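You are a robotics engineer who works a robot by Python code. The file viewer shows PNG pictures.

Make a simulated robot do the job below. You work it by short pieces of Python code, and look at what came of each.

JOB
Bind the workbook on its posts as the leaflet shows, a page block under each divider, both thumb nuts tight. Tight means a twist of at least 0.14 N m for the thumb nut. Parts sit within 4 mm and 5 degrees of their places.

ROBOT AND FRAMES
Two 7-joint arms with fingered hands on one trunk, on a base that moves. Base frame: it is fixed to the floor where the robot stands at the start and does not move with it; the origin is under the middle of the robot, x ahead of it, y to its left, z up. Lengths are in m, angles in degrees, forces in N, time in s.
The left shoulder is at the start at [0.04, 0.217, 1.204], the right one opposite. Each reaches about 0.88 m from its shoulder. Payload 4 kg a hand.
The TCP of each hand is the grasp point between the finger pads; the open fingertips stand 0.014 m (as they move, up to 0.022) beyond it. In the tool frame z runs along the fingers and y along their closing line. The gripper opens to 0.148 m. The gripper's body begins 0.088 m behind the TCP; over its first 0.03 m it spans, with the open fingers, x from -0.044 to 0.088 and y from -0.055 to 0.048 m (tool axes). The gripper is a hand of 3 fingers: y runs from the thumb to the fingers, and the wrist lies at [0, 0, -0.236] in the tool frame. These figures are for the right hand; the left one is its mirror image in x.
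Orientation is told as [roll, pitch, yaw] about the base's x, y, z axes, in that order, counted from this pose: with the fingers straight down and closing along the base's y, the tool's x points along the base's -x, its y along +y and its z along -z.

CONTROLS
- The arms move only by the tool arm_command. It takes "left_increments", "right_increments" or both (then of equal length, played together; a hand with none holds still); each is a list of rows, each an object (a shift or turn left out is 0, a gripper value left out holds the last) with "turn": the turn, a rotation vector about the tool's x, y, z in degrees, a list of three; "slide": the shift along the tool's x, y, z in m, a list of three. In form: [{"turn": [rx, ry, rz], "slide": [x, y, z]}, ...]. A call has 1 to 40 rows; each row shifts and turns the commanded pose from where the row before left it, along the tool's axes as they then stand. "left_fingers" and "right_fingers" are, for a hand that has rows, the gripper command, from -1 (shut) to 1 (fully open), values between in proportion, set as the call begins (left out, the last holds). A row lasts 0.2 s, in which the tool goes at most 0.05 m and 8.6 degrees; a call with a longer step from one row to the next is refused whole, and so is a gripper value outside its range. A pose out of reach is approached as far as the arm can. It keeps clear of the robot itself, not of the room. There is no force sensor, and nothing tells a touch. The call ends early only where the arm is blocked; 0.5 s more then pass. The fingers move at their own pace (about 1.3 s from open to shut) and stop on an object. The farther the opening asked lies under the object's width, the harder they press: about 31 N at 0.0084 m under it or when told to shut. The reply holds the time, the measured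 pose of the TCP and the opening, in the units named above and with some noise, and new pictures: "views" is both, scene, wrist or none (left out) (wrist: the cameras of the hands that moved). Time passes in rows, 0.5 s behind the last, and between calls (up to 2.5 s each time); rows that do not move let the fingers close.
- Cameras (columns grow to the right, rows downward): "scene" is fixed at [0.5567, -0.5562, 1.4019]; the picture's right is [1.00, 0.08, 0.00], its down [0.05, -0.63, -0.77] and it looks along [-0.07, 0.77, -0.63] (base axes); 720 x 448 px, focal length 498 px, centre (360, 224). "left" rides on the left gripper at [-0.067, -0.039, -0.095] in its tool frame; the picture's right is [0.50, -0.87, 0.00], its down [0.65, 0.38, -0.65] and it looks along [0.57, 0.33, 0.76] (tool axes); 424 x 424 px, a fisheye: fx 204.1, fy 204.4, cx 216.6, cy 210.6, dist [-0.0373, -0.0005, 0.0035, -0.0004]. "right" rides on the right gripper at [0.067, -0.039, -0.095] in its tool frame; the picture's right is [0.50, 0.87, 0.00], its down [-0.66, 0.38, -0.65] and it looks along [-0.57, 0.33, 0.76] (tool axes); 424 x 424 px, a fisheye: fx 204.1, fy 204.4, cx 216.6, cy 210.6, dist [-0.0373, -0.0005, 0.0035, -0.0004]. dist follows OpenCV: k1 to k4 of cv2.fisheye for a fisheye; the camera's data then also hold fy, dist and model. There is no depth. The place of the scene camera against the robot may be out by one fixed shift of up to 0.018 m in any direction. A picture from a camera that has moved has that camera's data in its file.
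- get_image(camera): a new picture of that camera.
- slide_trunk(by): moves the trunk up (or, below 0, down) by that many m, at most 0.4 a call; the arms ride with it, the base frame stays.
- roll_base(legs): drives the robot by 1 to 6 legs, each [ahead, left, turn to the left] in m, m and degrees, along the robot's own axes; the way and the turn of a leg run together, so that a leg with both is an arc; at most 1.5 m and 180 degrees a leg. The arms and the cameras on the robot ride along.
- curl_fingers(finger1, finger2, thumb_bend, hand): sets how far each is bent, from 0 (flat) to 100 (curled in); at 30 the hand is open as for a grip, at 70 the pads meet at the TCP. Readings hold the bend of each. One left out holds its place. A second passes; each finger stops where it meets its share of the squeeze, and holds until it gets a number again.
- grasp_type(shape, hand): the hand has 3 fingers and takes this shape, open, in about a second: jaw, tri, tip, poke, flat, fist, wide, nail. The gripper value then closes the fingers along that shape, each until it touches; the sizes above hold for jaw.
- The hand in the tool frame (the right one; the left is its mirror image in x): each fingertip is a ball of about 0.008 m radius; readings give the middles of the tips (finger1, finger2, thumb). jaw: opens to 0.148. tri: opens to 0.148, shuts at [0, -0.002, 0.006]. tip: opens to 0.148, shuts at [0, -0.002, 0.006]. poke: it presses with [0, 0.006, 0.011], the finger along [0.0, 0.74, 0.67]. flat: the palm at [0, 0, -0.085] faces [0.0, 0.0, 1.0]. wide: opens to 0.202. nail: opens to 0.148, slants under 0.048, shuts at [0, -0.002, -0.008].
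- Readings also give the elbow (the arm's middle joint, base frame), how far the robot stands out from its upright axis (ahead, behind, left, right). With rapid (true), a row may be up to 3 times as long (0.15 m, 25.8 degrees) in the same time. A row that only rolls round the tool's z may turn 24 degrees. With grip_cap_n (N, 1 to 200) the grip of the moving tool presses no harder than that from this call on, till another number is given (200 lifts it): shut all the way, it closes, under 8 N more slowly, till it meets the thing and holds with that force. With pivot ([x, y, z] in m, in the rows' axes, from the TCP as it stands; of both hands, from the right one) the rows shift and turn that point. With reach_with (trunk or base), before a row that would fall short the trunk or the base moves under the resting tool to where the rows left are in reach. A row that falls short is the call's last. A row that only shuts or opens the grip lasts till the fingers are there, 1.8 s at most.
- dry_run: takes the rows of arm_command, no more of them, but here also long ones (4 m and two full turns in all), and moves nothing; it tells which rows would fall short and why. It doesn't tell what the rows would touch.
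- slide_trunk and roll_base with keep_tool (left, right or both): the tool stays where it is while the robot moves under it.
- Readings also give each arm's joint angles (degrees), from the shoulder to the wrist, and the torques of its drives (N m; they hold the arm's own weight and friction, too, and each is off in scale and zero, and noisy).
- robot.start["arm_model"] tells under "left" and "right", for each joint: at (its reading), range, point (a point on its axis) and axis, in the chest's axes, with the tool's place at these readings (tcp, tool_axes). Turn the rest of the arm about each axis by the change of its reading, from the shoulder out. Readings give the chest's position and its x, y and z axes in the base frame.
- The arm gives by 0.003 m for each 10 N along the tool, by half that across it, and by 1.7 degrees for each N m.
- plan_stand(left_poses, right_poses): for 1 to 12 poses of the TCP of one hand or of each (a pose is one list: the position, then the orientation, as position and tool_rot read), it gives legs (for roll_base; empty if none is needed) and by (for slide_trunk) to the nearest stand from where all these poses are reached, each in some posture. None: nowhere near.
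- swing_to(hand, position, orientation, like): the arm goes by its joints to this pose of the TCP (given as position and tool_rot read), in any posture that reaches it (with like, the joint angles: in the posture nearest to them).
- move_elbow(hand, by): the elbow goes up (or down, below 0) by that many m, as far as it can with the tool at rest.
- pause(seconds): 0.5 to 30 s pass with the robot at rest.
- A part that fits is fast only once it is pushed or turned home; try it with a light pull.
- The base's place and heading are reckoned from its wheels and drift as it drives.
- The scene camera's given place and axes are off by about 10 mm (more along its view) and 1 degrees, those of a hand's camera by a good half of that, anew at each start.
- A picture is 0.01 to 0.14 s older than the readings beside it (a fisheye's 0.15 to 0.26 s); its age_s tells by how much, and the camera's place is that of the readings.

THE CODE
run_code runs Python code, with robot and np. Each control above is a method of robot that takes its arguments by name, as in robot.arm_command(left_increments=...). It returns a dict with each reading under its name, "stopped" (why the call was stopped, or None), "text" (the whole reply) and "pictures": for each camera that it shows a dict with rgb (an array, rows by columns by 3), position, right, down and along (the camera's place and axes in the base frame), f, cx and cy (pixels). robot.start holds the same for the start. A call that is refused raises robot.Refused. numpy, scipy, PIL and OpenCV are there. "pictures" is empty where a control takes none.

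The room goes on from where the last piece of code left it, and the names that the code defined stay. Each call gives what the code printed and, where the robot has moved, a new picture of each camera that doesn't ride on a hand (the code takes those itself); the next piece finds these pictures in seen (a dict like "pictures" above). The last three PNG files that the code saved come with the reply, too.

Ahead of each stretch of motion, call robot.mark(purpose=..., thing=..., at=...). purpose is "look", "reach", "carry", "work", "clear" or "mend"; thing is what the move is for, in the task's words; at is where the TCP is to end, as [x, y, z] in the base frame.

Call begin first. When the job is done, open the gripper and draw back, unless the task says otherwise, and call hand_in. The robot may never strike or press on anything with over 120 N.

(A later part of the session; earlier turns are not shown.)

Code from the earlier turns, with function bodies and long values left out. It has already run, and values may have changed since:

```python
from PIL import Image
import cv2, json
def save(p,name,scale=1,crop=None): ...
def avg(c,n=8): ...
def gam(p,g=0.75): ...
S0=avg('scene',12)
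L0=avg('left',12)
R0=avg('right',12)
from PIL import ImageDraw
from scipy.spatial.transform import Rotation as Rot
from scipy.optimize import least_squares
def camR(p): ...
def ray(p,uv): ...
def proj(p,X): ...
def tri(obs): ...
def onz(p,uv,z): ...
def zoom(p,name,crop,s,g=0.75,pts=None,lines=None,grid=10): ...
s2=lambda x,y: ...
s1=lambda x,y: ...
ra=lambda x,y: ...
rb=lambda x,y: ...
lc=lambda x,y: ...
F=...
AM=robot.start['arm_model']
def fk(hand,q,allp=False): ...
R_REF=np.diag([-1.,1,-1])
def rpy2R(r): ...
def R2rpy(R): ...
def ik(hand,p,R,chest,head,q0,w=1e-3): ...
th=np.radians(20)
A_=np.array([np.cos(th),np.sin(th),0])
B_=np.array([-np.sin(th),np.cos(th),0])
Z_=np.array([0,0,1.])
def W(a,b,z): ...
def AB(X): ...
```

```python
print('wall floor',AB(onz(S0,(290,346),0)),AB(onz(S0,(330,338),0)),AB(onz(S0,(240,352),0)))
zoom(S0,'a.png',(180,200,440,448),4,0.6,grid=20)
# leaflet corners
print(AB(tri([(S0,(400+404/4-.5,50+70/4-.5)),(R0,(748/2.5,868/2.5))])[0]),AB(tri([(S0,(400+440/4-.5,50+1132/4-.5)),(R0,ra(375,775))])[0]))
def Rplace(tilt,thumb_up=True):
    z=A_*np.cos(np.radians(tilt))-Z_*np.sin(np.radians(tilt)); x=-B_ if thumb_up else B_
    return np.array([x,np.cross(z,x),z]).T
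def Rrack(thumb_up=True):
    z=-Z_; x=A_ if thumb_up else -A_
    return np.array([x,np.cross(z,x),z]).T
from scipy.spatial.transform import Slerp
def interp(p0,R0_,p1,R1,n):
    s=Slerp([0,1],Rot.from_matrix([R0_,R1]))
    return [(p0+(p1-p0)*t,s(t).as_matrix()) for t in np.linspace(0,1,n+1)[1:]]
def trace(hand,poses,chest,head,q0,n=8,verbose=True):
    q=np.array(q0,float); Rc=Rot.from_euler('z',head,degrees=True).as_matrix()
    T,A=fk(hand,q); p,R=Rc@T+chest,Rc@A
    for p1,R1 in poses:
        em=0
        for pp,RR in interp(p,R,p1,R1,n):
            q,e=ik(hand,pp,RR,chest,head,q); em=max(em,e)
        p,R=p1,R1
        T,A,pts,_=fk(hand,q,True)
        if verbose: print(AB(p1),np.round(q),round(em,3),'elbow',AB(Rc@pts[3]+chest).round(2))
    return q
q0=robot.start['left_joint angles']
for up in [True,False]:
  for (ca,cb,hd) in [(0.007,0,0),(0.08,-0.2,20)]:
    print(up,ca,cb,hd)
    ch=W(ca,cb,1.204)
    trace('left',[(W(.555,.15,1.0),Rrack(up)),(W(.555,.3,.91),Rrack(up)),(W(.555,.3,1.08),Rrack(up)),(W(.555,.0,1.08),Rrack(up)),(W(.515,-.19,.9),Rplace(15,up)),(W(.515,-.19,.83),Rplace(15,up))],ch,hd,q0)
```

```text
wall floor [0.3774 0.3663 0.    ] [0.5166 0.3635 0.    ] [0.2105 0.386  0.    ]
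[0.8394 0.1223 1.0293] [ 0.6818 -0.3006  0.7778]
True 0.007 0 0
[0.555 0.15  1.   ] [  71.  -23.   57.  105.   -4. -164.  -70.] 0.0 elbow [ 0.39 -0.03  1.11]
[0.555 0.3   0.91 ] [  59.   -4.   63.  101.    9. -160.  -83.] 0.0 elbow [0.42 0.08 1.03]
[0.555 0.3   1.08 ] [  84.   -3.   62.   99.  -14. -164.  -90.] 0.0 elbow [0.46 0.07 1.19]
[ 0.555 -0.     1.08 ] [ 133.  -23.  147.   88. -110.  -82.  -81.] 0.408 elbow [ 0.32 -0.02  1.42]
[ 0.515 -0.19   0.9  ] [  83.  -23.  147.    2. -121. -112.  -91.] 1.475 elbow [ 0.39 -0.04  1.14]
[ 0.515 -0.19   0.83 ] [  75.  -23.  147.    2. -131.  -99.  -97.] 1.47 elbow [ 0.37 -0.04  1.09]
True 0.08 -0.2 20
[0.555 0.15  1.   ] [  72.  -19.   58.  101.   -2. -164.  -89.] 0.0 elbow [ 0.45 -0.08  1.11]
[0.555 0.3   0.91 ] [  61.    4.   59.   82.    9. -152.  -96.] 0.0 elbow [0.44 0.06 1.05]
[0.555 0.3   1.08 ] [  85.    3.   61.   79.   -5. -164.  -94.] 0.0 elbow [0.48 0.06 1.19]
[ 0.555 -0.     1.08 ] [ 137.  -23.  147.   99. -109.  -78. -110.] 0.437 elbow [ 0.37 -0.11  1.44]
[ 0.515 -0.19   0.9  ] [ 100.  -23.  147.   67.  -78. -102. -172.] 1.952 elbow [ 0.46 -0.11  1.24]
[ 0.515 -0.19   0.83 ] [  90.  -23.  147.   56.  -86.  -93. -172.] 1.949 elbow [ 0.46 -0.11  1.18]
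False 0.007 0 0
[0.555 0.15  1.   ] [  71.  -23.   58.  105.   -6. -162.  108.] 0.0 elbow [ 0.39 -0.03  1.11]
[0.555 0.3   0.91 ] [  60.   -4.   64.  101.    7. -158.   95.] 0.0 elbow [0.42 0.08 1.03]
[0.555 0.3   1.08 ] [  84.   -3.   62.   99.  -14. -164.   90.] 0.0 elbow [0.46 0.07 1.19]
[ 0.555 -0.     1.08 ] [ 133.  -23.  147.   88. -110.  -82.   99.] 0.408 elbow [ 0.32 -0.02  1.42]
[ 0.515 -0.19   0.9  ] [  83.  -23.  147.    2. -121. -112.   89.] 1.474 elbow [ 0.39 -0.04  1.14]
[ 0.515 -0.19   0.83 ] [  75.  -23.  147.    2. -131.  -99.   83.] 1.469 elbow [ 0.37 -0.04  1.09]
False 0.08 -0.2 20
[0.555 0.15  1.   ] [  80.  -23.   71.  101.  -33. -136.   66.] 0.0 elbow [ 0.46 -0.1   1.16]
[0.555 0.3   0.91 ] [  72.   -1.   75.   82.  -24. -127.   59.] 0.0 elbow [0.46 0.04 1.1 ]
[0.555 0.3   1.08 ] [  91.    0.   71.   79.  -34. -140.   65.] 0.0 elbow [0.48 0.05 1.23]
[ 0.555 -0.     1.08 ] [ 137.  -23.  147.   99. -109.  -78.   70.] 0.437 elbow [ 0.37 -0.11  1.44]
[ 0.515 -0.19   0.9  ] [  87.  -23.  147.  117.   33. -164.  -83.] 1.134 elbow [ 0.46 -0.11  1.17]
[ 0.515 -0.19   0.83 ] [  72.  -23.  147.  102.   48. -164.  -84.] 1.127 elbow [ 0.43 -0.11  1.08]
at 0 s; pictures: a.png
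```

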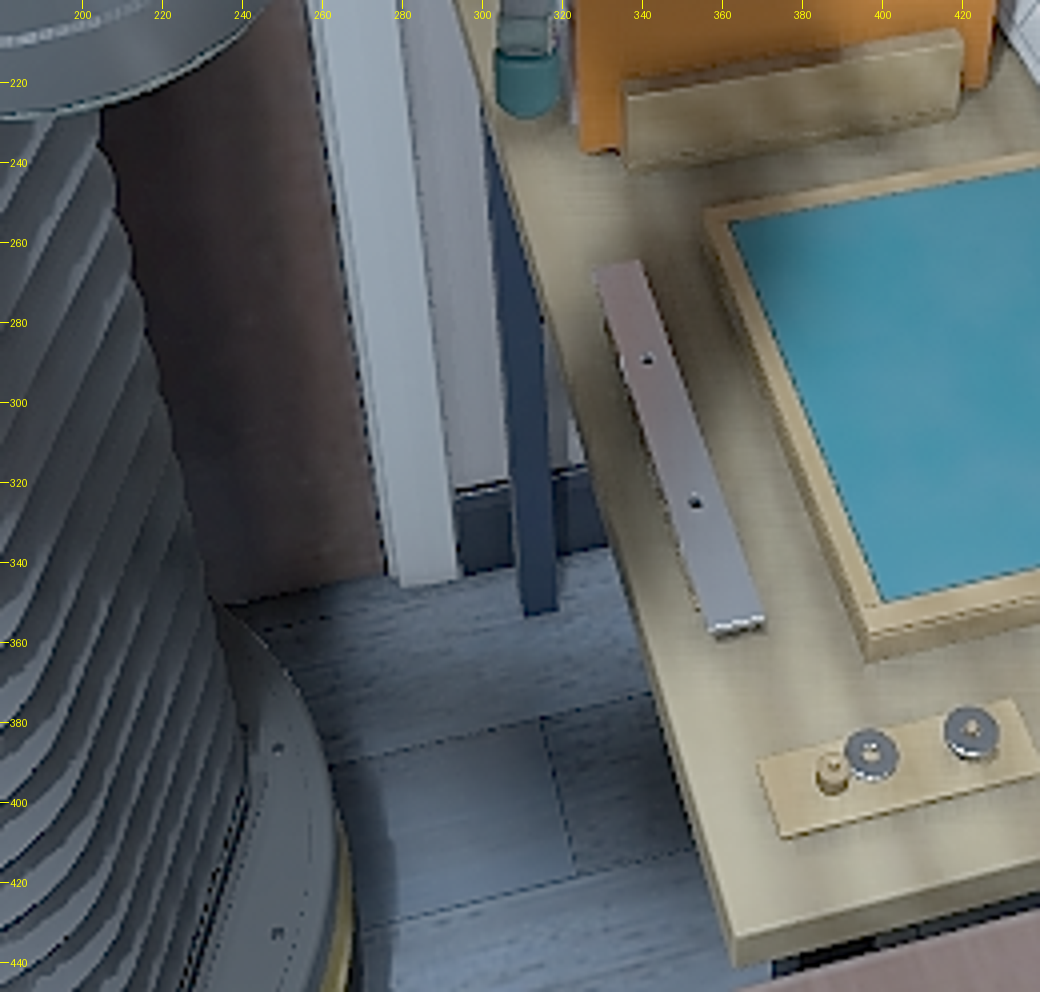

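```python
for uv in [(185,160),(204,230),(213,280),(230,345),(242,385),(266,420)]:
    d=ray(S0,uv); c=S0['position']; t=-(c[:2]@d[:2])/(d[:2]@d[:2]); X=c+t*d; print(uv,np.hypot(*X[:2]).round(3),X[2].round(2))
def sheetR(tilt):
    # columns u (red->pink end), v (holes->tab), n=u x v
    u=-B_; v=-A_*np.cos(np.radians(tilt))+Z_*np.sin(np.radians(tilt)); return np.array([u,v,np.cross(u,v)]).T
RS_rack=np.array([A_,Z_,np.cross(A_,Z_)]).T
def gripR(phi,up):
    z=np.array([np.sin(np.radians(phi)),-np.cos(np.radians(phi)),0]); y=np.array([0,0,1. if up else -1.])
    return np.array([np.cross(y,z),y,z]).T
def ik2(hand,p,R,chest,head,q0):
    Rc=Rot.from_euler('z',head,degrees=True).as_matrix()
    pl=Rc.T@(np.array(p)-chest); Rl=Rc.T@R
    rg=np.array(AM[hand]['range']); mid=rg.mean(1); half=(rg[:,1]-rg[:,0])/2
    q=np.array(q0,float)
    for it in range(40):
        T,A,pts,axs=fk(hand,q,True)
        e=np.r_[pl-T,0.3*Rot.from_matrix(Rl@A.T).as_rotvec()]
        J=np.vstack([np.cross(axs,T-pts).T,0.3*axs.T])
        Jp=J.T@np.linalg.inv(J@J.T+1e-5*np.eye(6))
        s=(q-mid)/half; g=-s**7/half*57
        dq=Jp@e+(np.eye(7)-Jp@J)@g*0.3
        dq*=min(1,0.3/max(1e-9,np.abs(dq).max()))
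        q=np.clip(q+np.degrees(dq),rg[:,0],rg[:,1])
        if np.abs(dq).max()<2e-3: break
    T,A,pts,axs=fk(hand,q,True)
    return q,np.linalg.norm(np.r_[pl-T,0.3*Rot.from_matrix(Rl@A.T).as_rotvec()]),np.min(half-np.abs(q-mid)),AB(Rc@pts[3]+chest),AB(Rc@pts[5]+chest)
def trace2(hand,poses,chest,head,q0,n=4,verbose=True):
    q=np.array(q0,float); Rc=Rot.from_euler('z',head,degrees=True).as_matrix()
    T,A=fk(hand,q); p,R=Rc@T+chest,Rc@A; out=[]
    for p1,R1 in poses:
        em=0; mm=999
        for pp,RR in interp(p,R,p1,R1,n):
            q,e,m,el,wr=ik2(hand,pp,RR,chest,head,q); em=max(em,e); mm=min(mm,m)
        p,R=p1,R1; out.append((em,mm))
        if verbose: print(AB(p1).round(3),np.round(q),round(em,3),round(mm),'elbow',el.round(2),'wrist',wr.round(2))
    return q,np.array(out)
def job(phi,up,du):
    G=gripR(phi,up); Rr=RS_rack@G; Rp=sheetR(15)@G; a=.555+du
    return [(W(a,.2,1.0),Rr),(W(a,.3,.91),Rr),(W(a,.3,1.08),Rr),(W(a,.0,1.08),Rr),(W(a,.0,.91),Rr),(W(a,.0,1.08),Rr),(W(.515,-.19-du,.92),Rp),(W(.515,-.19-du,.83),Rp)]
import time; t0=time.time()
for phi,du in [(0,0),(20,0),(30,-.02),(45,-.03)]:
  for (ca,cb,hd,z) in [(0.007,0,0,1.204),(0.007,0,0,1.33),(0.0,-0.2,20,1.33),(0.0,-0.2,0,1.33),(0.05,-0.3,20,1.33),(-0.05,-0.3,20,1.33)]:
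    for up in [True,False]:
      q,o=trace2('left',job(phi,up,du),W(ca,cb,z),hd,q0,verbose=False)
      print(phi,up,(ca,cb,hd,z),o[1:,0].max().round(3),o[:,1].round())
print(time.time()-t0)
```

```text
(185, 160) 0.241 0.97
(204, 230) 0.243 0.82
(213, 280) 0.235 0.69
(230, 345) 0.235 0.48
(242, 385) 0.238 0.33
(266, 420) 0.274 0.16
0 True (0.007, 0, 0, 1.204) 0.197 [ 3.  5. 15.  0.  0.  0.  0. 21.]
0 False (0.007, 0, 0, 1.204) 0.854 [ 1.  4. 14.  0.  0.  0.  0.  0.]
0 True (0.007, 0, 0, 1.33) 0.152 [ 4.  7. 15.  0.  0.  0.  0. 15.]
0 False (0.007, 0, 0, 1.33) 0.157 [ 1.  4. 14.  0.  0.  0.  0. 14.]
0 True (0.0, -0.2, 20, 1.33) 0.085 [ 6. 20. 28.  0.  0.  0.  0. 33.]
0 False (0.0, -0.2, 20, 1.33) 0.094 [ 6. 16. 27.  0.  0.  0.  0. 32.]
0 True (0.0, -0.2, 0, 1.33) 0.0 [10. 33. 40.  2.  2.  3.  2. 41.]
0 False (0.0, -0.2, 0, 1.33) 0.328 [10. 33. 45.  1.  1.  3.  0.  0.]
0 True (0.05, -0.3, 20, 1.33) 0.039 [ 9. 29. 39.  0.  0.  0.  0. 37.]
0 False (0.05, -0.3, 20, 1.33) 0.061 [ 9. 28. 39.  0.  0.  0.  0. 37.]
0 True (-0.05, -0.3, 20, 1.33) 0.085 [10. 17. 17. 11. 48. 45. 38. 44.]
0 False (-0.05, -0.3, 20, 1.33) 0.285 [10. 17. 17.  5.  5.  5.  0.  0.]
20 True (0.007, 0, 0, 1.204) 0.188 [ 1.  3. 12.  0.  0.  0.  0. 36.]
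20 False (0.007, 0, 0, 1.204) 0.191 [ 0.  3. 11.  0.  0.  0.  0. 35.]
20 True (0.007, 0, 0, 1.33) 0.083 [ 2.  9. 12.  0.  0.  0.  9. 29.]
20 False (0.007, 0, 0, 1.33) 0.094 [ 0.  7. 12.  0.  0.  0.  6. 28.]
20 True (0.0, -0.2, 20, 1.33) 0.036 [ 3. 22. 25.  0.  3. 38. 25. 43.]
20 False (0.0, -0.2, 20, 1.33) 0.042 [ 5. 10. 21.  0.  2.  0. 16. 41.]
20 True (0.0, -0.2, 0, 1.33) 0.0 [ 8. 30. 32.  0.  2.  2. 11. 37.]
20 False (0.0, -0.2, 0, 1.33) 0.156 [ 9. 30. 42.  0.  0.  7.  0.  0.]
20 True (0.05, -0.3, 20, 1.33) 0.036 [ 6. 27. 33.  0.  0. 26. 12. 37.]
20 False (0.05, -0.3, 20, 1.33) 0.072 [ 8. 24. 35.  0.  0.  0. 12. 37.]
20 True (-0.05, -0.3, 20, 1.33) 1.094 [ 7.  0. 11.  4.  5.  4.  0.  0.]
20 False (-0.05, -0.3, 20, 1.33) 1.605 [9. 0. 0. 0. 0. 0. 0. 0.]
30 True (0.007, 0, 0, 1.204) 0.179 [ 0.  1. 11.  0.  0.  0.  0. 30.]
30 False (0.007, 0, 0, 1.204) 0.182 [ 0.  1. 10.  0.  0.  0.  0. 30.]
30 True (0.007, 0, 0, 1.33) 0.0 [ 2. 15. 12.  8. 22. 20. 20. 38.]
30 False (0.007, 0, 0, 1.33) 0.331 [ 0. 15.  0.  0.  0.  0. 13. 35.]
30 True (0.0, -0.2, 20, 1.33) 0.0 [ 3. 36. 48. 25. 27. 25. 19. 48.]
30 False (0.0, -0.2, 20, 1.33) 0.037 [ 3.  8. 19.  0.  8.  0. 19. 35.]
30 True (0.0, -0.2, 0, 1.33) 0.013 [ 6. 29. 26.  0.  3. 10.  4. 37.]
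30 False (0.0, -0.2, 0, 1.33) 0.055 [ 8. 31. 38.  6.  8.  7.  0.  0.]
30 True (0.05, -0.3, 20, 1.33) 0.047 [ 5. 27. 24.  0.  2. 16.  8. 40.]
30 False (0.05, -0.3, 20, 1.33) 0.059 [ 7. 23. 35.  1.  3.  4.  0.  0.]
30 True (-0.05, -0.3, 20, 1.33) 0.0 [ 6. 38. 40. 11. 21. 39. 28. 41.]
30 False (-0.05, -0.3, 20, 1.33) 0.0 [ 8. 26. 37.  2. 15. 13. 28. 47.]
45 True (0.007, 0, 0, 1.204) 0.089 [ 0.  0.  0.  0.  0.  0.  6. 29.]
45 False (0.007, 0, 0, 1.204) 0.381 [0. 0. 0. 0. 0. 0. 0. 0.]
45 True (0.007, 0, 0, 1.33) 0.012 [ 1.  9.  3.  0. 14. 11. 15. 45.]
45 False (0.007, 0, 0, 1.33) 0.011 [ 0.  9.  3.  0. 11.  6. 15. 39.]
45 True (0.0, -0.2, 20, 1.33) 0.0 [ 3. 35. 38. 14. 17. 14. 14. 53.]
45 False (0.0, -0.2, 20, 1.33) 0.174 [ 2. 12. 20.  0.  0.  0.  0.  0.]
45 True (0.0, -0.2, 0, 1.33) 0.004 [ 6. 26. 30.  0.  3.  0.  1. 44.]
45 False (0.0, -0.2, 0, 1.33) 0.075 [ 7. 26. 30.  0.  3.  0.  0.  0.]
45 True (0.05, -0.3, 20, 1.33) 0.0 [ 5. 41. 48.  6.  9.  6.  6. 49.]
45 False (0.05, -0.3, 20, 1.33) 0.016 [ 7. 27. 36.  4.  2.  3.  0. 29.]
45 True (-0.05, -0.3, 20, 1.33) 0.0 [ 6. 49. 56. 27. 29. 27. 25. 47.]
45 False (-0.05, -0.3, 20, 1.33) 0.003 [ 8. 24. 35.  0.  4.  4.  1.  7.]
19.203744649887085
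at 0 s; pictures: none, as the robot has not moved
```

```python
st=robot.start
pR=np.array(st['right_position']); RR=rpy2R(st['right_tool_rot']); pL=np.array(st['left_position']); RL=rpy2R(st['left_tool_rot'])
def onplane(p,uv,X0,n):
    d=ray(p,uv); return p['position']+d*((X0-p['position'])@n)/(d@n)
def fingerpts(p,uvs,pT,RT,ang,off):
    e=np.array([np.cos(np.radians(ang)),np.sin(np.radians(ang)),0]); n=np.cross([0,0,1],e)
    nw=RT@n; s=np.sign((p['position']-pT)@nw)
    for uv in uvs:
        X=RT.T@(onplane(p,uv,pT+s*off*nw,nw)-pT); print('  r,z',round(X@e,4),round(X[2],4))
print('right cam finger (-x)'); fingerpts(R0,[rb(575,200),rb(693,481),np.array([865,830])/2.5],pR,RR,150,0.009)
print('right cam finger (+x)'); fingerpts(R0,[np.array([208,353])/2.5,np.array([163,472])/2.5,np.array([250,830])/2.5],pR,RR,30,0.009)
print('left cam'); fingerpts(L0,[np.array([232,418])/2.5,np.array([205,546])/2.5,np.array([300,850])/2.5],pL,RL,30+0,0.009)
fingerpts(L0,[np.array([232,418])/2.5,np.array([205,546])/2.5,np.array([300,850])/2.5],pL,RL,150,0.009)
print('scene'); fingerpts(S0,[s1(380,505),s1(379,465),s1(347,373),s1(265,255)],pR,RR,150,0.009)
tips=[pR+RR@np.array(t) for t in st['right_fingertips']]+[pL+RL@np.array(t) for t in st['left_fingertips']]
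zoom(S0,'a.png',(230,0,450,240),5,pts=proj(S0,np.array(tips)))
zoom(R0,'b.png',(0,0,424,424),3,pts=proj(R0,np.array(tips[:3])),grid=20)
# floor view
g=np.mgrid[1.0:-0.6:-0.002,0.6:-1.2:-0.002]; X=g[0][...,None]*A_+g[1][...,None]*B_
uv=proj(R0,X).astype(np.float32); im=cv2.remap(gam(R0,.6)['rgb'].astype(np.uint8),uv[...,0],uv[...,1],cv2.INTER_LINEAR)
cv2.circle(im,(int((0.6+0.25)/.002),int(1.0/.002)),int(.29/.002),(255,0,0)); Image.fromarray(im).save('c.png')
```

```text
right cam finger (-x)
  r,z -0.0732 -0.0888
  r,z -0.0722 -0.0909
  r,z -0.0669 -0.0945
right cam finger (+x)
  r,z 0.4076 -0.5292
  r,z -85.4761 65.9172
  r,z -0.0611 -0.0783
left cam
  r,z -0.0839 -0.1028
  r,z -0.0855 -0.1003
  r,z -0.0936 -0.0962
  r,z 0.0695 -0.0202
  r,z 0.0591 -0.0494
  r,z 0.0337 -0.0852
scene
  r,z 0.0848 -0.0184
  r,z 0.0842 -0.0313
  r,z 0.0742 -0.062
  r,z 0.0512 -0.1009
at 0 s; pictures: a.png, b.png, c.png
```

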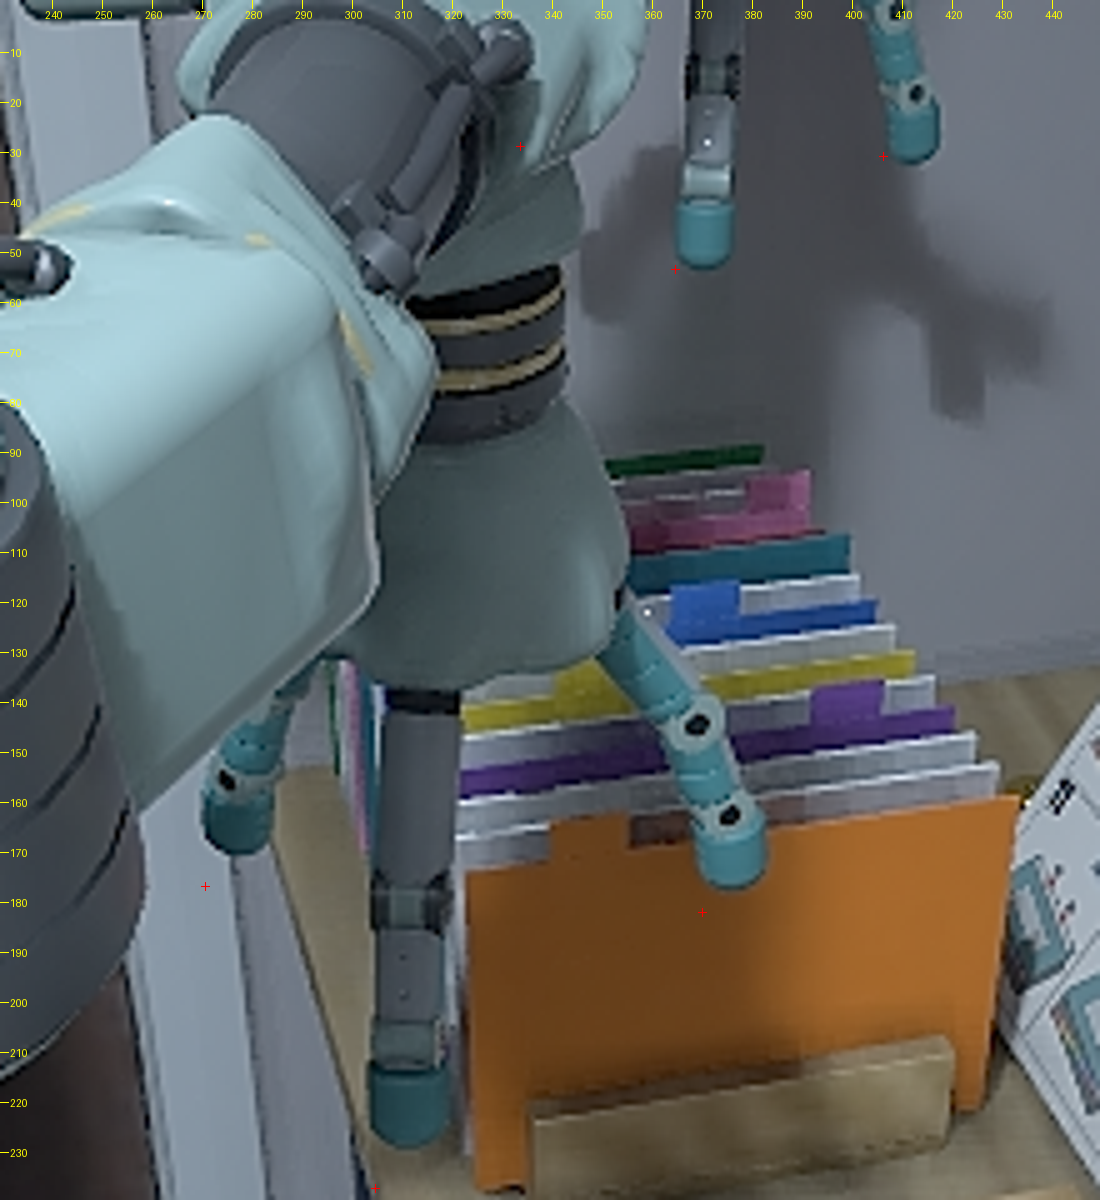

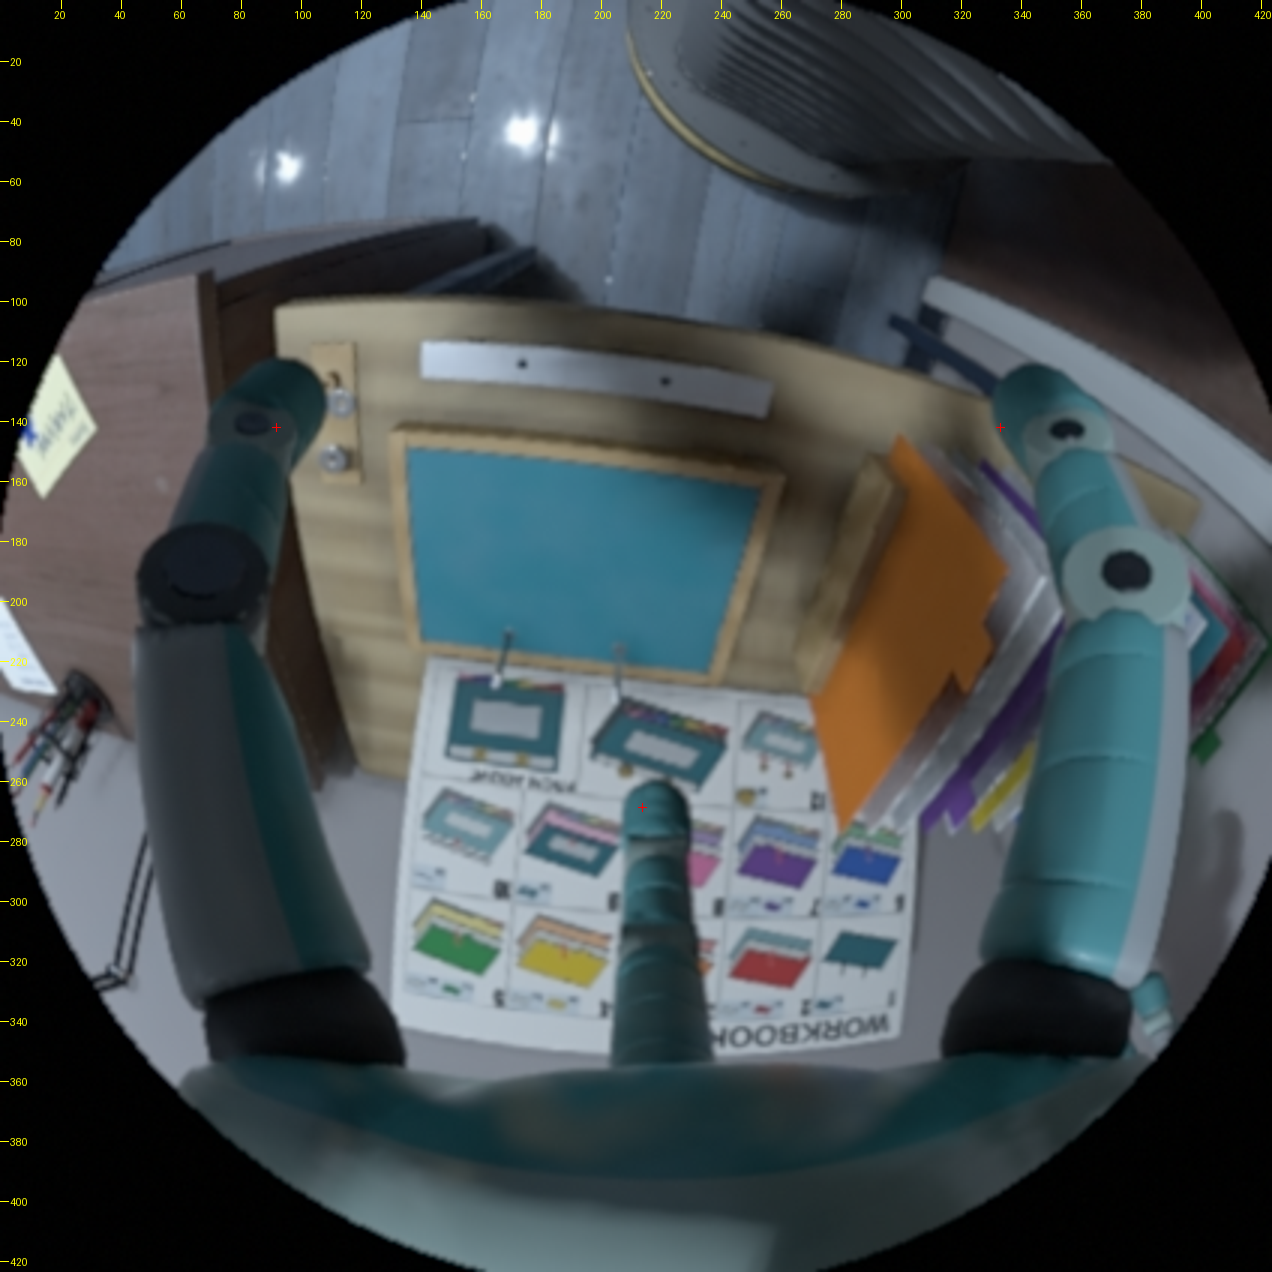

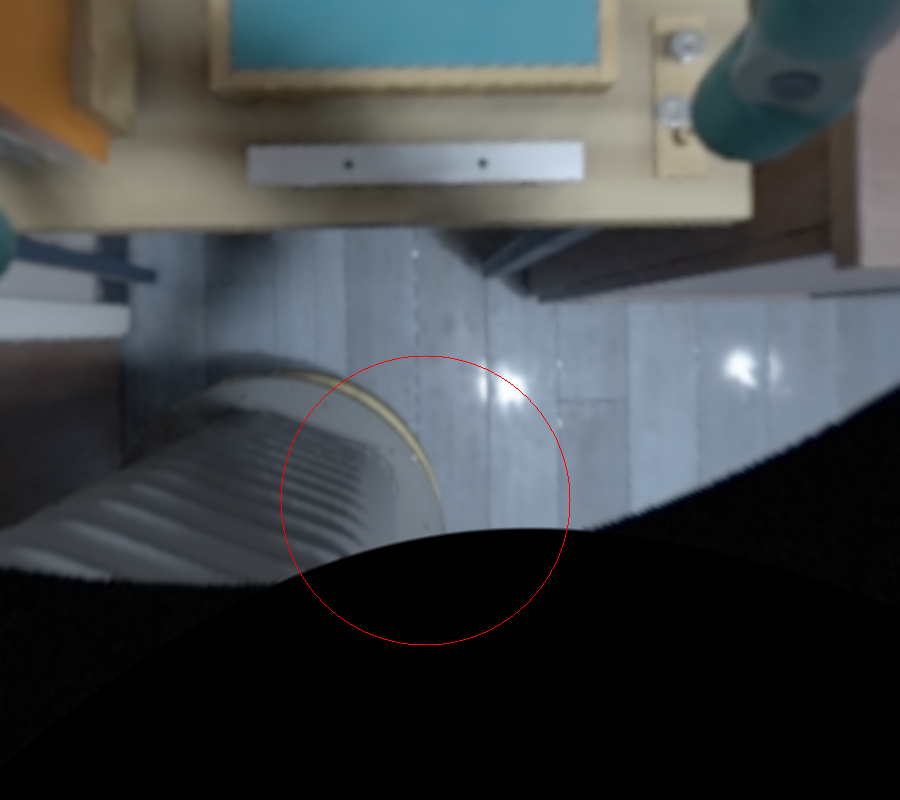

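```python
def job(phi,up,du):
    G=gripR(phi,up); Rr=RS_rack@G; Rp=sheetR(15)@G; a=.555+du
    return [(W(a,.2,1.0),Rr),(W(a,.3,.91),Rr),(W(a,.3,1.08),Rr),(W(a,.0,1.08),Rr),(W(a,.0,.91),Rr),(W(a,.0,1.08),Rr),(W(.515,-.19-du,.92),Rp),(W(.515,-.19-du,.83),Rp),(W(.47,-.17-du,.87),Rp),(W(a,.1,1.0),Rr),(W(a,.1,.91),Rr)]
res=[]
for phi,du in [(15,-.01),(25,-.02)]:
  for ca in [-0.03,0.02]:
   for cb in [-0.18,-0.24,-0.30]:
    for hd in [5,20,30]:
      q,o=trace2('left',job(phi,True,du),W(ca,cb,1.32),hd,q0,n=3,verbose=False)
      print(phi,(ca,cb,hd),o[1:,0].max().round(3),o[:,1].round())
```

```text
15 (-0.03, -0.18, 5) 0.018 [ 8. 26. 36.  0.  2.  0. 16. 44. 41. 13. 13.]
15 (-0.03, -0.18, 20) 0.05 [ 4. 21. 24.  0.  3. 33. 34. 39. 42. 33. 51.]
15 (-0.03, -0.18, 30) 0.832 [0. 0. 0. 0. 0. 0. 0. 0. 0. 0. 0.]
15 (-0.03, -0.24, 5) 0.0 [11. 35. 37.  2.  4.  4. 16. 40. 38. 17. 18.]
15 (-0.03, -0.24, 20) 0.013 [ 6. 28. 33.  0.  5. 18. 29. 47. 45. 31. 56.]
15 (-0.03, -0.24, 30) 0.569 [0. 0. 0. 0. 0. 0. 0. 0. 0. 0. 3.]
15 (-0.03, -0.3, 5) 0.0 [13. 43. 38.  9.  9. 10. 15. 38. 37. 22. 50.]
15 (-0.03, -0.3, 20) 0.0 [ 9. 22. 36.  2.  7.  4. 22. 41. 44. 30. 47.]
15 (-0.03, -0.3, 30) 0.393 [0. 0. 0. 0. 0. 0. 0. 0. 0. 0. 7.]
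15 (0.02, -0.18, 5) 0.061 [ 7. 23. 33.  0.  0.  0. 11. 38. 36. 12. 29.]
15 (0.02, -0.18, 20) 0.137 [ 3. 16. 20.  0.  0.  0. 15. 41. 43. 22. 41.]
15 (0.02, -0.18, 30) 0.67 [0. 0. 0. 0. 0. 0. 0. 0. 0. 0. 0.]
15 (0.02, -0.24, 5) 0.008 [10. 32. 33.  0.  1.  0.  8. 34. 33. 12. 33.]
15 (0.02, -0.24, 20) 0.081 [ 6. 22. 29.  0.  0.  0. 16. 41. 39. 22. 44.]
15 (0.02, -0.24, 30) 0.505 [0. 0. 0. 0. 0. 0. 0. 0. 0. 0. 0.]
15 (0.02, -0.3, 5) 0.0 [12. 38. 34.  6.  6.  7.  8. 32. 32. 14. 39.]
15 (0.02, -0.3, 20) 0.028 [ 8. 30. 35.  0.  1.  0. 18. 39. 38. 22. 49.]
15 (0.02, -0.3, 30) 0.326 [0. 0. 0. 0. 0. 0. 0. 0. 0. 0. 6.]
25 (-0.03, -0.18, 5) 0.009 [ 6. 25. 30.  0.  5.  0. 15. 43. 41. 17. 30.]
25 (-0.03, -0.18, 20) 0.005 [ 3. 25. 19.  0. 10. 36. 26. 44. 47. 27. 42.]
25 (-0.03, -0.18, 30) 0.577 [0. 0. 0. 0. 0. 0. 0. 0. 0. 0. 0.]
25 (-0.03, -0.24, 5) 0.0 [ 9. 33. 32.  1.  5.  4. 13. 40. 39. 18. 34.]
25 (-0.03, -0.24, 20) 0.0 [ 5. 29. 25.  1. 12. 36. 24. 50. 47. 28. 45.]
25 (-0.03, -0.24, 30) 0.321 [0. 0. 0. 0. 0. 0. 0. 0. 0. 0. 0.]
25 (-0.03, -0.3, 5) 0.0 [12. 38. 30.  7.  8.  9. 13. 41. 40. 21. 40.]
25 (-0.03, -0.3, 20) 0.0 [ 7. 35. 32.  3. 11. 34. 24. 49. 47. 30. 51.]
25 (-0.03, -0.3, 30) 0.228 [0. 0. 0. 0. 0. 0. 0. 0. 0. 0. 0.]
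25 (0.02, -0.18, 5) 0.063 [ 6. 22. 28.  0.  0.  0.  5. 37. 36.  8. 20.]
25 (0.02, -0.18, 20) 0.101 [ 3. 19. 17.  0.  2. 25. 16. 45. 42. 18. 31.]
25 (0.02, -0.18, 30) 0.521 [0. 0. 0. 0. 0. 0. 0. 0. 0. 0. 0.]
25 (0.02, -0.24, 5) 0.022 [ 8. 31. 28.  0.  1.  0.  3. 35. 34.  9. 24.]
25 (0.02, -0.24, 20) 0.068 [ 5. 23. 26.  0.  3. 24. 14. 42. 40. 18. 34.]
25 (0.02, -0.24, 30) 0.342 [0. 0. 0. 0. 0. 0. 0. 0. 0. 0. 0.]
25 (0.02, -0.3, 5) 0.0 [11. 33. 28.  5.  5.  6.  3. 35. 35. 12. 30.]
25 (0.02, -0.3, 20) 0.03 [ 6. 30. 29.  0.  4. 26. 14. 41. 40. 21. 39.]
25 (0.02, -0.3, 30) 0.189 [0. 0. 0. 0. 0. 0. 0. 0. 0. 0. 0.]
at 0 s; pictures: none, as the robot has not moved
```

```python
ST=dict(robot.start)
def upd(r):
    ST.update({k:v for k,v in r.items() if k not in('pictures',)}); return r
def pose(h): return np.array(ST[h+'_position'],float),rpy2R(ST[h+'_tool_rot'])
def dense(p0,R0_,wps,step,astep,smooth=0):
    # wps: (p,R[,step]) ; returns poses at row times with soft corners and soft start/stop
    ps=[p0];Rs=[R0_];T=[0.]
    for w in wps:
        s=w[2] if len(w)>2 else step
        d=np.linalg.norm(w[0]-ps[-1]); a=np.degrees(Rot.from_matrix(w[1]@Rs[-1].T).magnitude())
        T.append(T[-1]+max(d/s,a/astep,1e-3)); ps.append(np.array(w[0],float)); Rs.append(w[1])
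    T=np.array(T); ps=np.array(ps); sl=Slerp(T,Rot.from_matrix(Rs))
    n=int(np.ceil(T[-1]+smooth-1e-6)); out=[]
    for t in np.linspace(-smooth/2,T[-1]+smooth/2,n+1)[1:]:
        tt=np.clip(t+np.linspace(-smooth/2,smooth/2,9),0,T[-1])
        out.append((np.array([np.interp(tt,T,ps[:,i]).mean() for i in range(3)]),sl(tt).mean().as_matrix()))
    return out
def torows(p,R,poses):
    rows=[]
    for p1,R1 in poses:
        rows.append({'slide':(R.T@(p1-p)).tolist(),'turn':np.degrees(Rot.from_matrix(R.T@R1).as_rotvec()).tolist()}); p,R=p1,R1
    return rows
CMD={}
def brief(h):
    p,R=pose(h); s=f"t {ST['t']} {h} ab {AB(p)} gap {ST[h+'_finger_gap']} q {ST[h+'_joint angles']} elbow {AB(np.array(ST[h+'_elbow'])).round(2)} chest z {ST['chest position'][2]} stopped {ST['stopped']}"
    if h in CMD: s+=f" | err mm {(AB(p-CMD[h][0])*1000).round(1)} deg {np.degrees(AB(Rot.from_matrix(R@CMD[h][1].T).as_rotvec())).round(2)}"
    print(s)
def go(h,wps,step=0.04,astep=7.5,smooth=1.5,fingers=None,dry=False,quiet=False,**kw):
    p,R=CMD.get(h) or pose(h)
    poses=dense(p,R,wps,step,astep,smooth); rows=torows(p,R,poses)
    if dry:
        r=robot.dry_run(**{h+'_increments':rows}); print(len(rows),r['text']); return r
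    assert len(rows)<=40,len(rows)
    a={h+'_increments':rows}
    if fingers is not None: a[h+'_fingers']=float(fingers)
    r=upd(robot.arm_command(**a,**kw)); CMD[h]=poses[-1]
    if not quiet or r['stopped']: brief(h)
    if r['stopped']: print(r['text']); CMD.pop(h); raise RuntimeError('stopped')
    return r
def unit(v): v=np.array(v,float); return v/np.linalg.norm(v)
def aimR(zdir,axis,hand):
    # tool z along zdir, camera axis as near as possible to axis
    z=unit(zdir); e=unit(axis-z*(axis@z)); c=unit([-0.57 if hand=='right' else 0.57,0.33,0])
    return np.array([e,np.cross(z,e),z]).T@np.array([c,np.cross([0,0,1],c),[0,0,1]])
Rpark_w=aimR(W(.6,.45,-.66),W(.55,.83,-.05),'right'); ppark_w=W(.37,-.50,.87)
Rb=Rot.from_euler('z',20,degrees=True).as_matrix(); pb=W(-.03,-.30,0)
ppark=Rb.T@(ppark_w-pb)+np.array([0.0035,0,0]); Rpark=Rb.T@Rpark_w
print(ppark,R2rpy(Rpark))
trace2('right',[(ppark,Rpark)],np.array([.007,0,1.32]),0,ST['right_joint angles'],n=8)
go('right',[(ppark-0.116*Z_,Rpark)],dry=True)
```

```text
[ 0.4035 -0.2     0.87  ] [  0.2539 -48.6517  36.5316]
[ 0.311 -0.326  0.87 ] [ -11.   38.  -17.  120. -156.   54.   67.] 0.086 0 elbow [-0.14 -0.41  1.03] wrist [ 0.14 -0.38  1.03]
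10 right hand would fall short: row 6, 7, 8, 9, 10 (row 6: joint 5 at its end (1 is at the shoulder); short by 0.011 m and 2.0 degrees; another posture of the arm reaches the last pose; with reach_with the robot looks for a place from which the rows are in reach)
right fingertips at the last pose, as now bent (base frame): [[0.345, -0.192, 0.699], [0.42, -0.136, 0.806], [0.456, -0.262, 0.752]]
at 0 s; pictures: scene
```

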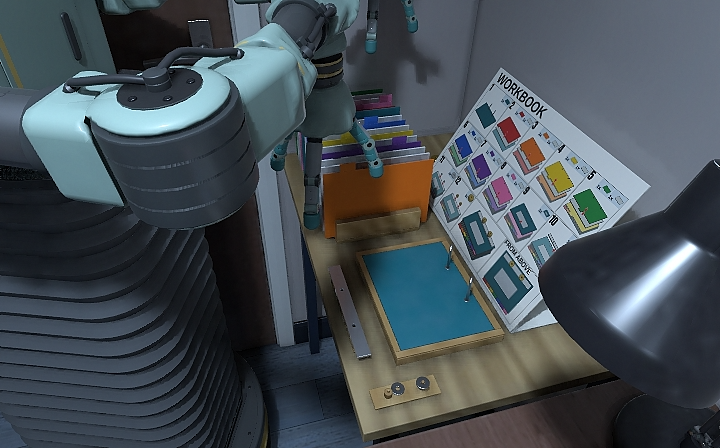

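```python
for zd,pp in [((.3,0,-.95),(.35,-.53,.87)),((.35,.1,-.93),(.36,-.52,.88)),((.45,0,-.9),(.37,-.53,.88))]:
    Rpark_w=aimR(W(*zd),W(.5,.7,-.4),'right'); ppark_w=W(*pp)
    ppark=Rb.T@(ppark_w-pb)+np.array([0.0035,0,0]); Rpark=Rb.T@Rpark_w
    print(ppark,R2rpy(Rpark))
    trace2('right',[(ppark,Rpark)],np.array([.007,0,1.32]),0,ST['right_joint angles'],n=8)
    go('right',[(ppark-0.116*Z_,Rpark)],dry=True)
```

```text
[ 0.3835 -0.23    0.87  ] [ -9.7468 -14.6365  34.2075]
[ 0.282 -0.347  0.87 ] [  69.   50. -115.  126. -164.   80.  128.] 0.035 0 elbow [ 0.1  -0.54  1.22] wrist [ 0.21 -0.32  1.1 ]
10 right hand would fall short: row 9, 10 (row 9: joint 5 at its end (1 is at the shoulder); short by 0.005 m and 1.0 degrees; another posture of the arm reaches the last pose; with reach_with the robot looks for a place from which the rows are in reach)
right fingertips at the last pose, as now bent (base frame): [[0.307, -0.234, 0.726], [0.421, -0.156, 0.762], [0.428, -0.298, 0.764]]
[ 0.3935 -0.22    0.88  ] [ -6.9012 -20.2804  35.1939]
[ 0.295 -0.341  0.88 ] [  61.   54. -104.  127. -164.   76.  124.] 0.039 0 elbow [ 0.06 -0.55  1.2 ] wrist [ 0.21 -0.33  1.1 ]
10 right hand would fall short: row 9, 10 (row 9: joint 5 at its end (1 is at the shoulder); short by 0.019 m and 2.0 degrees; another posture of the arm reaches the last pose; with reach_with the robot looks for a place from which the rows are in reach)
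right fingertips at the last pose, as now bent (base frame): [[0.319, -0.223, 0.731], [0.428, -0.146, 0.781], [0.44, -0.287, 0.77]]
[ 0.4035 -0.23    0.88  ] [-17.452  -20.3501  42.1142]
[ 0.301 -0.354  0.88 ] [  78.   46. -128.  130. -164.   81.  137.] 0.118 0 elbow [ 0.12 -0.54  1.25] wrist [ 0.2  -0.31  1.1 ]
10 right hand would fall short: row 8, 9, 10 (row 8: joint 3, 5 at its end (1 is at the shoulder); short by 0.011 m and 2.0 degrees; another posture of the arm reaches the last pose; with reach_with the robot looks for a place from which the rows are in reach)
right fingertips at the last pose, as now bent (base frame): [[0.333, -0.242, 0.725], [0.432, -0.153, 0.774], [0.452, -0.293, 0.784]]
at 0 s; pictures: scene
```

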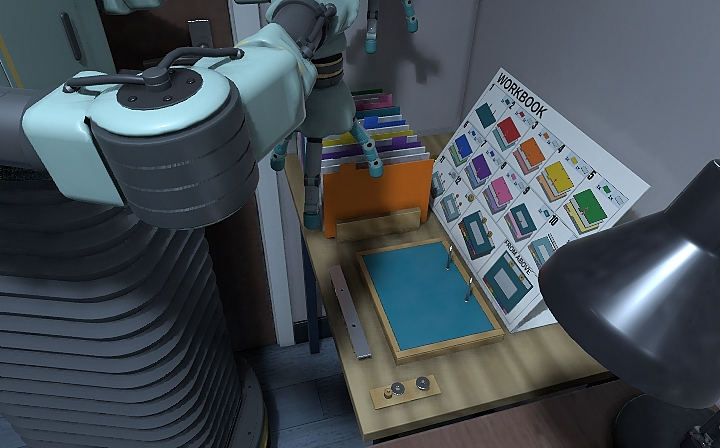

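```python
Rpark_w=aimR(W(.62,.35,-.70),W(.55,.83,-.1),'right'); ppark_w=W(.37,-.52,.88)
ppark=Rb.T@(ppark_w-pb)+np.array([0.0035,0,0]); Rpark=Rb.T@Rpark_w
ch=np.array([.007,0,1.32]); qr=np.array(ST['right_joint angles'])
for seed in [[0,35,-15,110,-20,-45,20],[10,30,0,110,-40,-45,100],[30,50,-40,110,-40,-60,100]]:
    q,e,m,el,wr=ik2('right',ppark,Rpark,ch,0,seed); print(q.round(),e,m,el,wr)
    for t in np.linspace(0,1,7):
        T,A,pts,_=fk('right',qr+(q-qr)*t,True); print('   tcp',AB(T+ch).round(2),'wrist',AB(pts[5]+ch).round(2),'elbow',AB(pts[3]+ch).round(2))
```

```text
[ 20.  62. -67. 125.  17. -47. -32.] 1.0730067917750242e-06 19.458987575585894 [-0.0671 -0.5357  1.1414] [ 0.1382 -0.3723  1.0453]
   tcp [ 0.41 -0.17  1.13] wrist [ 0.41 -0.17  1.37] elbow [ 0.27 -0.41  1.34]
   tcp [ 0.37 -0.11  1.09] wrist [ 0.4  -0.22  1.3 ] elbow [ 0.24 -0.45  1.27]
   tcp [ 0.35 -0.06  1.11] wrist [ 0.37 -0.27  1.23] elbow [ 0.19 -0.48  1.21]
   tcp [ 0.38 -0.08  1.13] wrist [ 0.33 -0.3   1.16] elbow [ 0.13 -0.5   1.16]
   tcp [ 0.42 -0.15  1.1 ] wrist [ 0.27 -0.33  1.11] elbow [ 0.06 -0.52  1.14]
   tcp [ 0.41 -0.25  1.  ] wrist [ 0.21 -0.36  1.07] elbow [-0.   -0.53  1.13]
   tcp [ 0.3  -0.34  0.88] wrist [ 0.14 -0.37  1.05] elbow [-0.07 -0.54  1.14]
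[ -13.   35.  -12.  125. -164.   65.   61.] 0.011478810795416588 0.0 [-0.1389 -0.3958  1.0178] [ 0.1381 -0.3723  1.0454]
   tcp [ 0.41 -0.17  1.13] wrist [ 0.41 -0.17  1.37] elbow [ 0.27 -0.41  1.34]
   tcp [ 0.42 -0.14  1.08] wrist [ 0.4  -0.2   1.31] elbow [ 0.25 -0.43  1.24]
   tcp [ 0.43 -0.12  1.04] wrist [ 0.38 -0.23  1.25] elbow [ 0.21 -0.43  1.15]
   tcp [ 0.43 -0.14  1.01] wrist [ 0.34 -0.27  1.18] elbow [ 0.14 -0.43  1.08]
   tcp [ 0.41 -0.19  0.96] wrist [ 0.29 -0.31  1.12] elbow [ 0.05 -0.42  1.03]
   tcp [ 0.37 -0.26  0.91] wrist [ 0.22 -0.34  1.07] elbow [-0.04 -0.41  1.01]
   tcp [ 0.3  -0.34  0.88] wrist [ 0.14 -0.37  1.05] elbow [-0.14 -0.4   1.02]
[ 43.  63. -97. 125.   5. -47. -11.] 1.2886221815797722e-06 19.460042851718924 [-0.023  -0.5561  1.1806] [ 0.1382 -0.3723  1.0453]
   tcp [ 0.41 -0.17  1.13] wrist [ 0.41 -0.17  1.37] elbow [ 0.27 -0.41  1.34]
   tcp [ 0.38 -0.13  1.08] wrist [ 0.4  -0.22  1.3 ] elbow [ 0.24 -0.45  1.29]
   tcp [ 0.35 -0.09  1.08] wrist [ 0.38 -0.27  1.23] elbow [ 0.2  -0.49  1.25]
   tcp [ 0.36 -0.09  1.08] wrist [ 0.33 -0.3   1.17] elbow [ 0.15 -0.51  1.21]
   tcp [ 0.39 -0.14  1.06] wrist [ 0.28 -0.33  1.11] elbow [ 0.09 -0.53  1.19]
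   tcp [ 0.39 -0.23  0.98] wrist [ 0.21 -0.36  1.07] elbow [ 0.04 -0.55  1.18]
   tcp [ 0.3  -0.34  0.88] wrist [ 0.14 -0.37  1.05] elbow [-0.02 -0.56  1.18]
at 0 s; pictures: none, as the robot has not moved
```

```python
robot.mark(purpose='reach',thing='first page block in the rack (stand square to the bench)',at=W(.53,.045,1.0).tolist())
upd(robot.slide_trunk(by=0.116)); brief('left'); brief('right')
S1=avg('scene',6); L1=avg('left',6); R1=avg('right',6); ST1=dict(ST)
upd(robot.swing_to(hand='right',position=ppark.tolist(),orientation=R2rpy(Rpark).tolist(),like=[20,62,-67,125,17,-47,-32])); brief('right')
S2=avg('scene',6); L2=avg('left',6); R2=avg('right',6); ST2=dict(ST)
print(ST['text'])
zoom(R2,'a.png',(0,0,424,424),2,grid=20)
```

```text
t 2.2 left ab [0.5961 0.1947 1.2025] gap 0.1479 q [97.1, -17.9, 77.7, 92.5, -49.9, -130.9, 61.3] elbow [ 0.42 -0.01  1.37] chest z 1.3186 stopped None
t 2.2 right ab [ 0.4187 -0.1728  1.1277] gap 0.148 q [93.2, 16.9, -85.6, 102.7, -124.6, 116.0, 137.5] elbow [ 0.27 -0.41  1.34] chest z 1.3186 stopped None
t 7.7 right ab [ 0.3047 -0.3447  0.8797] gap 0.148 q [19.2, 62.1, -66.3, 125.2, 16.0, -47.2, -32.0] elbow [-0.07 -0.54  1.14] chest z 1.3202 stopped None
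t: 7.7
left_position: [0.4924, 0.3852, 1.2032]
left_tool_rot: [0.1, 0.2, -0.1]
left_finger_gap: 0.1479
left_shape: jaw
left_bend: [30.0, 30.0, 30.0]
left_fingertips: [[-0.0705, 0.0414, 0.0057], [0.0705, 0.0407, 0.0057], [0.0003, -0.0818, 0.006]]
left_joint angles: [97.0, -17.8, 77.8, 92.1, -49.8, -130.8, 61.5]
left_joint torques: [18.14, -1.52, -4.79, 0.9, -0.25, 0.1, -0.04]
left_elbow: [0.3924, 0.133, 1.3714]
right_position: [0.4042, -0.2197, 0.8797]
right_tool_rot: [-9.3, -45.0, 42.7]
right_finger_gap: 0.148
right_shape: jaw
right_bend: [30.0, 30.0, 30.0]
right_fingertips: [[0.0711, 0.0412, 0.0054], [-0.0704, 0.0414, 0.0056], [0.0004, -0.083, 0.0059]]
right_joint angles: [19.2, 62.1, -66.3, 125.2, 16.0, -47.2, -32.0]
right_joint torques: [7.29, 8.26, 3.92, 3.85, -0.27, 0.23, -0.09]
right_elbow: [0.1154, -0.528, 1.1411]
trunk travel left (down, up): [-0.491, 0.015]
robot x, y, heading: [0.0035, 0.0003, -0.0]
stands out: [0.587, 0.276, 0.444, 0.6]
chest position: [0.005, -0.0024, 1.3202]
chest axes: [[1.0, 0.0, -0.0038], [0.0, 1.0, 0.001], [0.0038, -0.001, 1.0]]
at 8 s; pictures: scene, a.png
```

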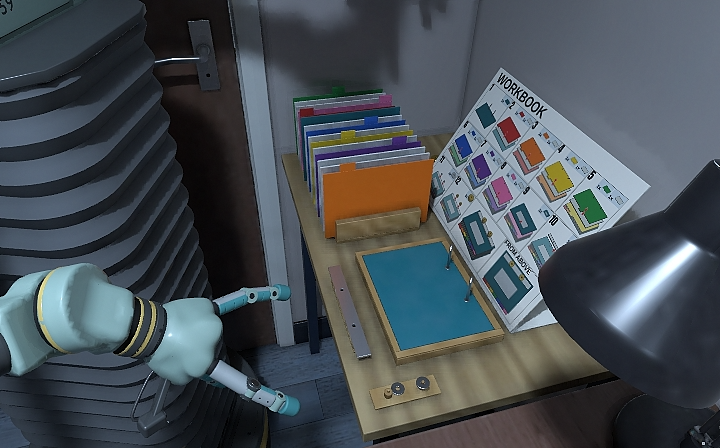

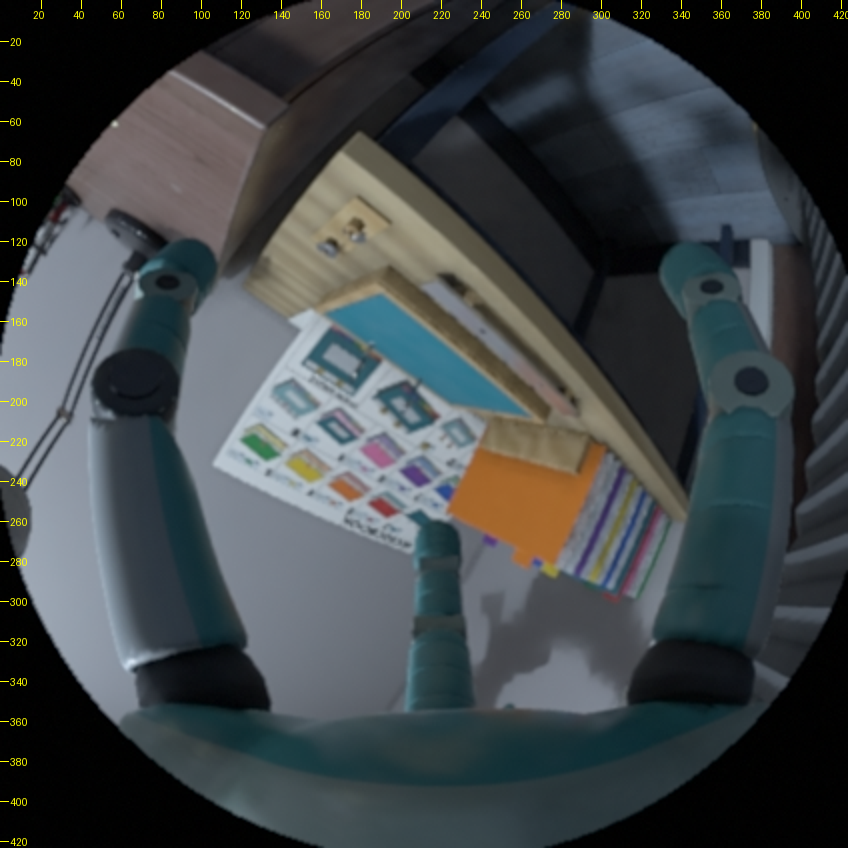

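```python
X,e=tri([(S2,(650,270)),(R2,(0,255))]); print('lamp',AB(X),e)
r=upd(robot.roll_base(legs=[[0.019,-0.301,20]])); print(r['text'])
brief('left'); brief('right')
S3=avg('scene',10); L3=avg('left',10); R3=avg('right',10); ST3=dict(ST)
zoom(R3,'a.png',(0,0,424,424),2,grid=20); zoom(L3,'b.png',(0,0,424,424),3,grid=20)
zoom(S3,'c.png',(280,70,450,250),7)
```

```text
lamp [ 0.597  -0.5369  1.1447] [array([ 9.1, 21.9]), array([3.7, 7. ])]
t: 10.4
left_position: [0.4012, 0.2377, 1.2044]
left_tool_rot: [0.3, 0.2, 19.6]
left_finger_gap: 0.1479
left_shape: jaw
left_bend: [30.0, 30.0, 30.0]
left_fingertips: [[-0.0705, 0.0414, 0.0057], [0.0705, 0.0407, 0.0057], [0.0003, -0.0818, 0.006]]
left_joint angles: [97.0, -17.8, 77.8, 92.1, -49.9, -130.8, 61.5]
left_joint torques: [17.95, -0.41, -4.81, 0.97, -0.22, 0.09, -0.09]
left_elbow: [0.3944, -0.0331, 1.3716]
right_position: [0.5222, -0.3619, 0.8791]
right_tool_rot: [-9.3, -44.7, 62.3]
right_finger_gap: 0.148
right_shape: jaw
right_bend: [30.0, 30.0, 30.0]
right_fingertips: [[0.0711, 0.0412, 0.0054], [-0.0704, 0.0414, 0.0056], [0.0004, -0.083, 0.0059]]
right_joint angles: [19.5, 62.1, -66.5, 125.3, 16.6, -47.8, -32.1]
right_joint torques: [7.14, 8.91, 4.09, 3.91, -0.35, 0.25, -0.08]
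right_elbow: [0.3565, -0.7473, 1.1446]
trunk travel left (down, up): [-0.491, 0.015]
robot x, y, heading: [0.0708, -0.2899, 19.9]
stands out: [0.587, 0.276, 0.443, 0.601]
chest position: [0.0743, -0.2918, 1.3202]
chest axes: [[0.9408, 0.339, -0.004], [-0.339, 0.9408, 0.002], [0.0044, -0.0006, 1.0]]
t 10.4 left ab [0.4583 0.0861 1.2044] gap 0.1479 q [97.0, -17.8, 77.8, 92.1, -49.9, -130.8, 61.5] elbow [ 0.36 -0.17  1.37] chest z 1.3202 stopped None
t 10.4 right ab [ 0.3669 -0.5187  0.8791] gap 0.148 q [19.5, 62.1, -66.5, 125.3, 16.6, -47.8, -32.1] elbow [ 0.08 -0.82  1.14] chest z 1.3202 stopped None
at 10 s; pictures: scene, a.png, b.png, c.png
```

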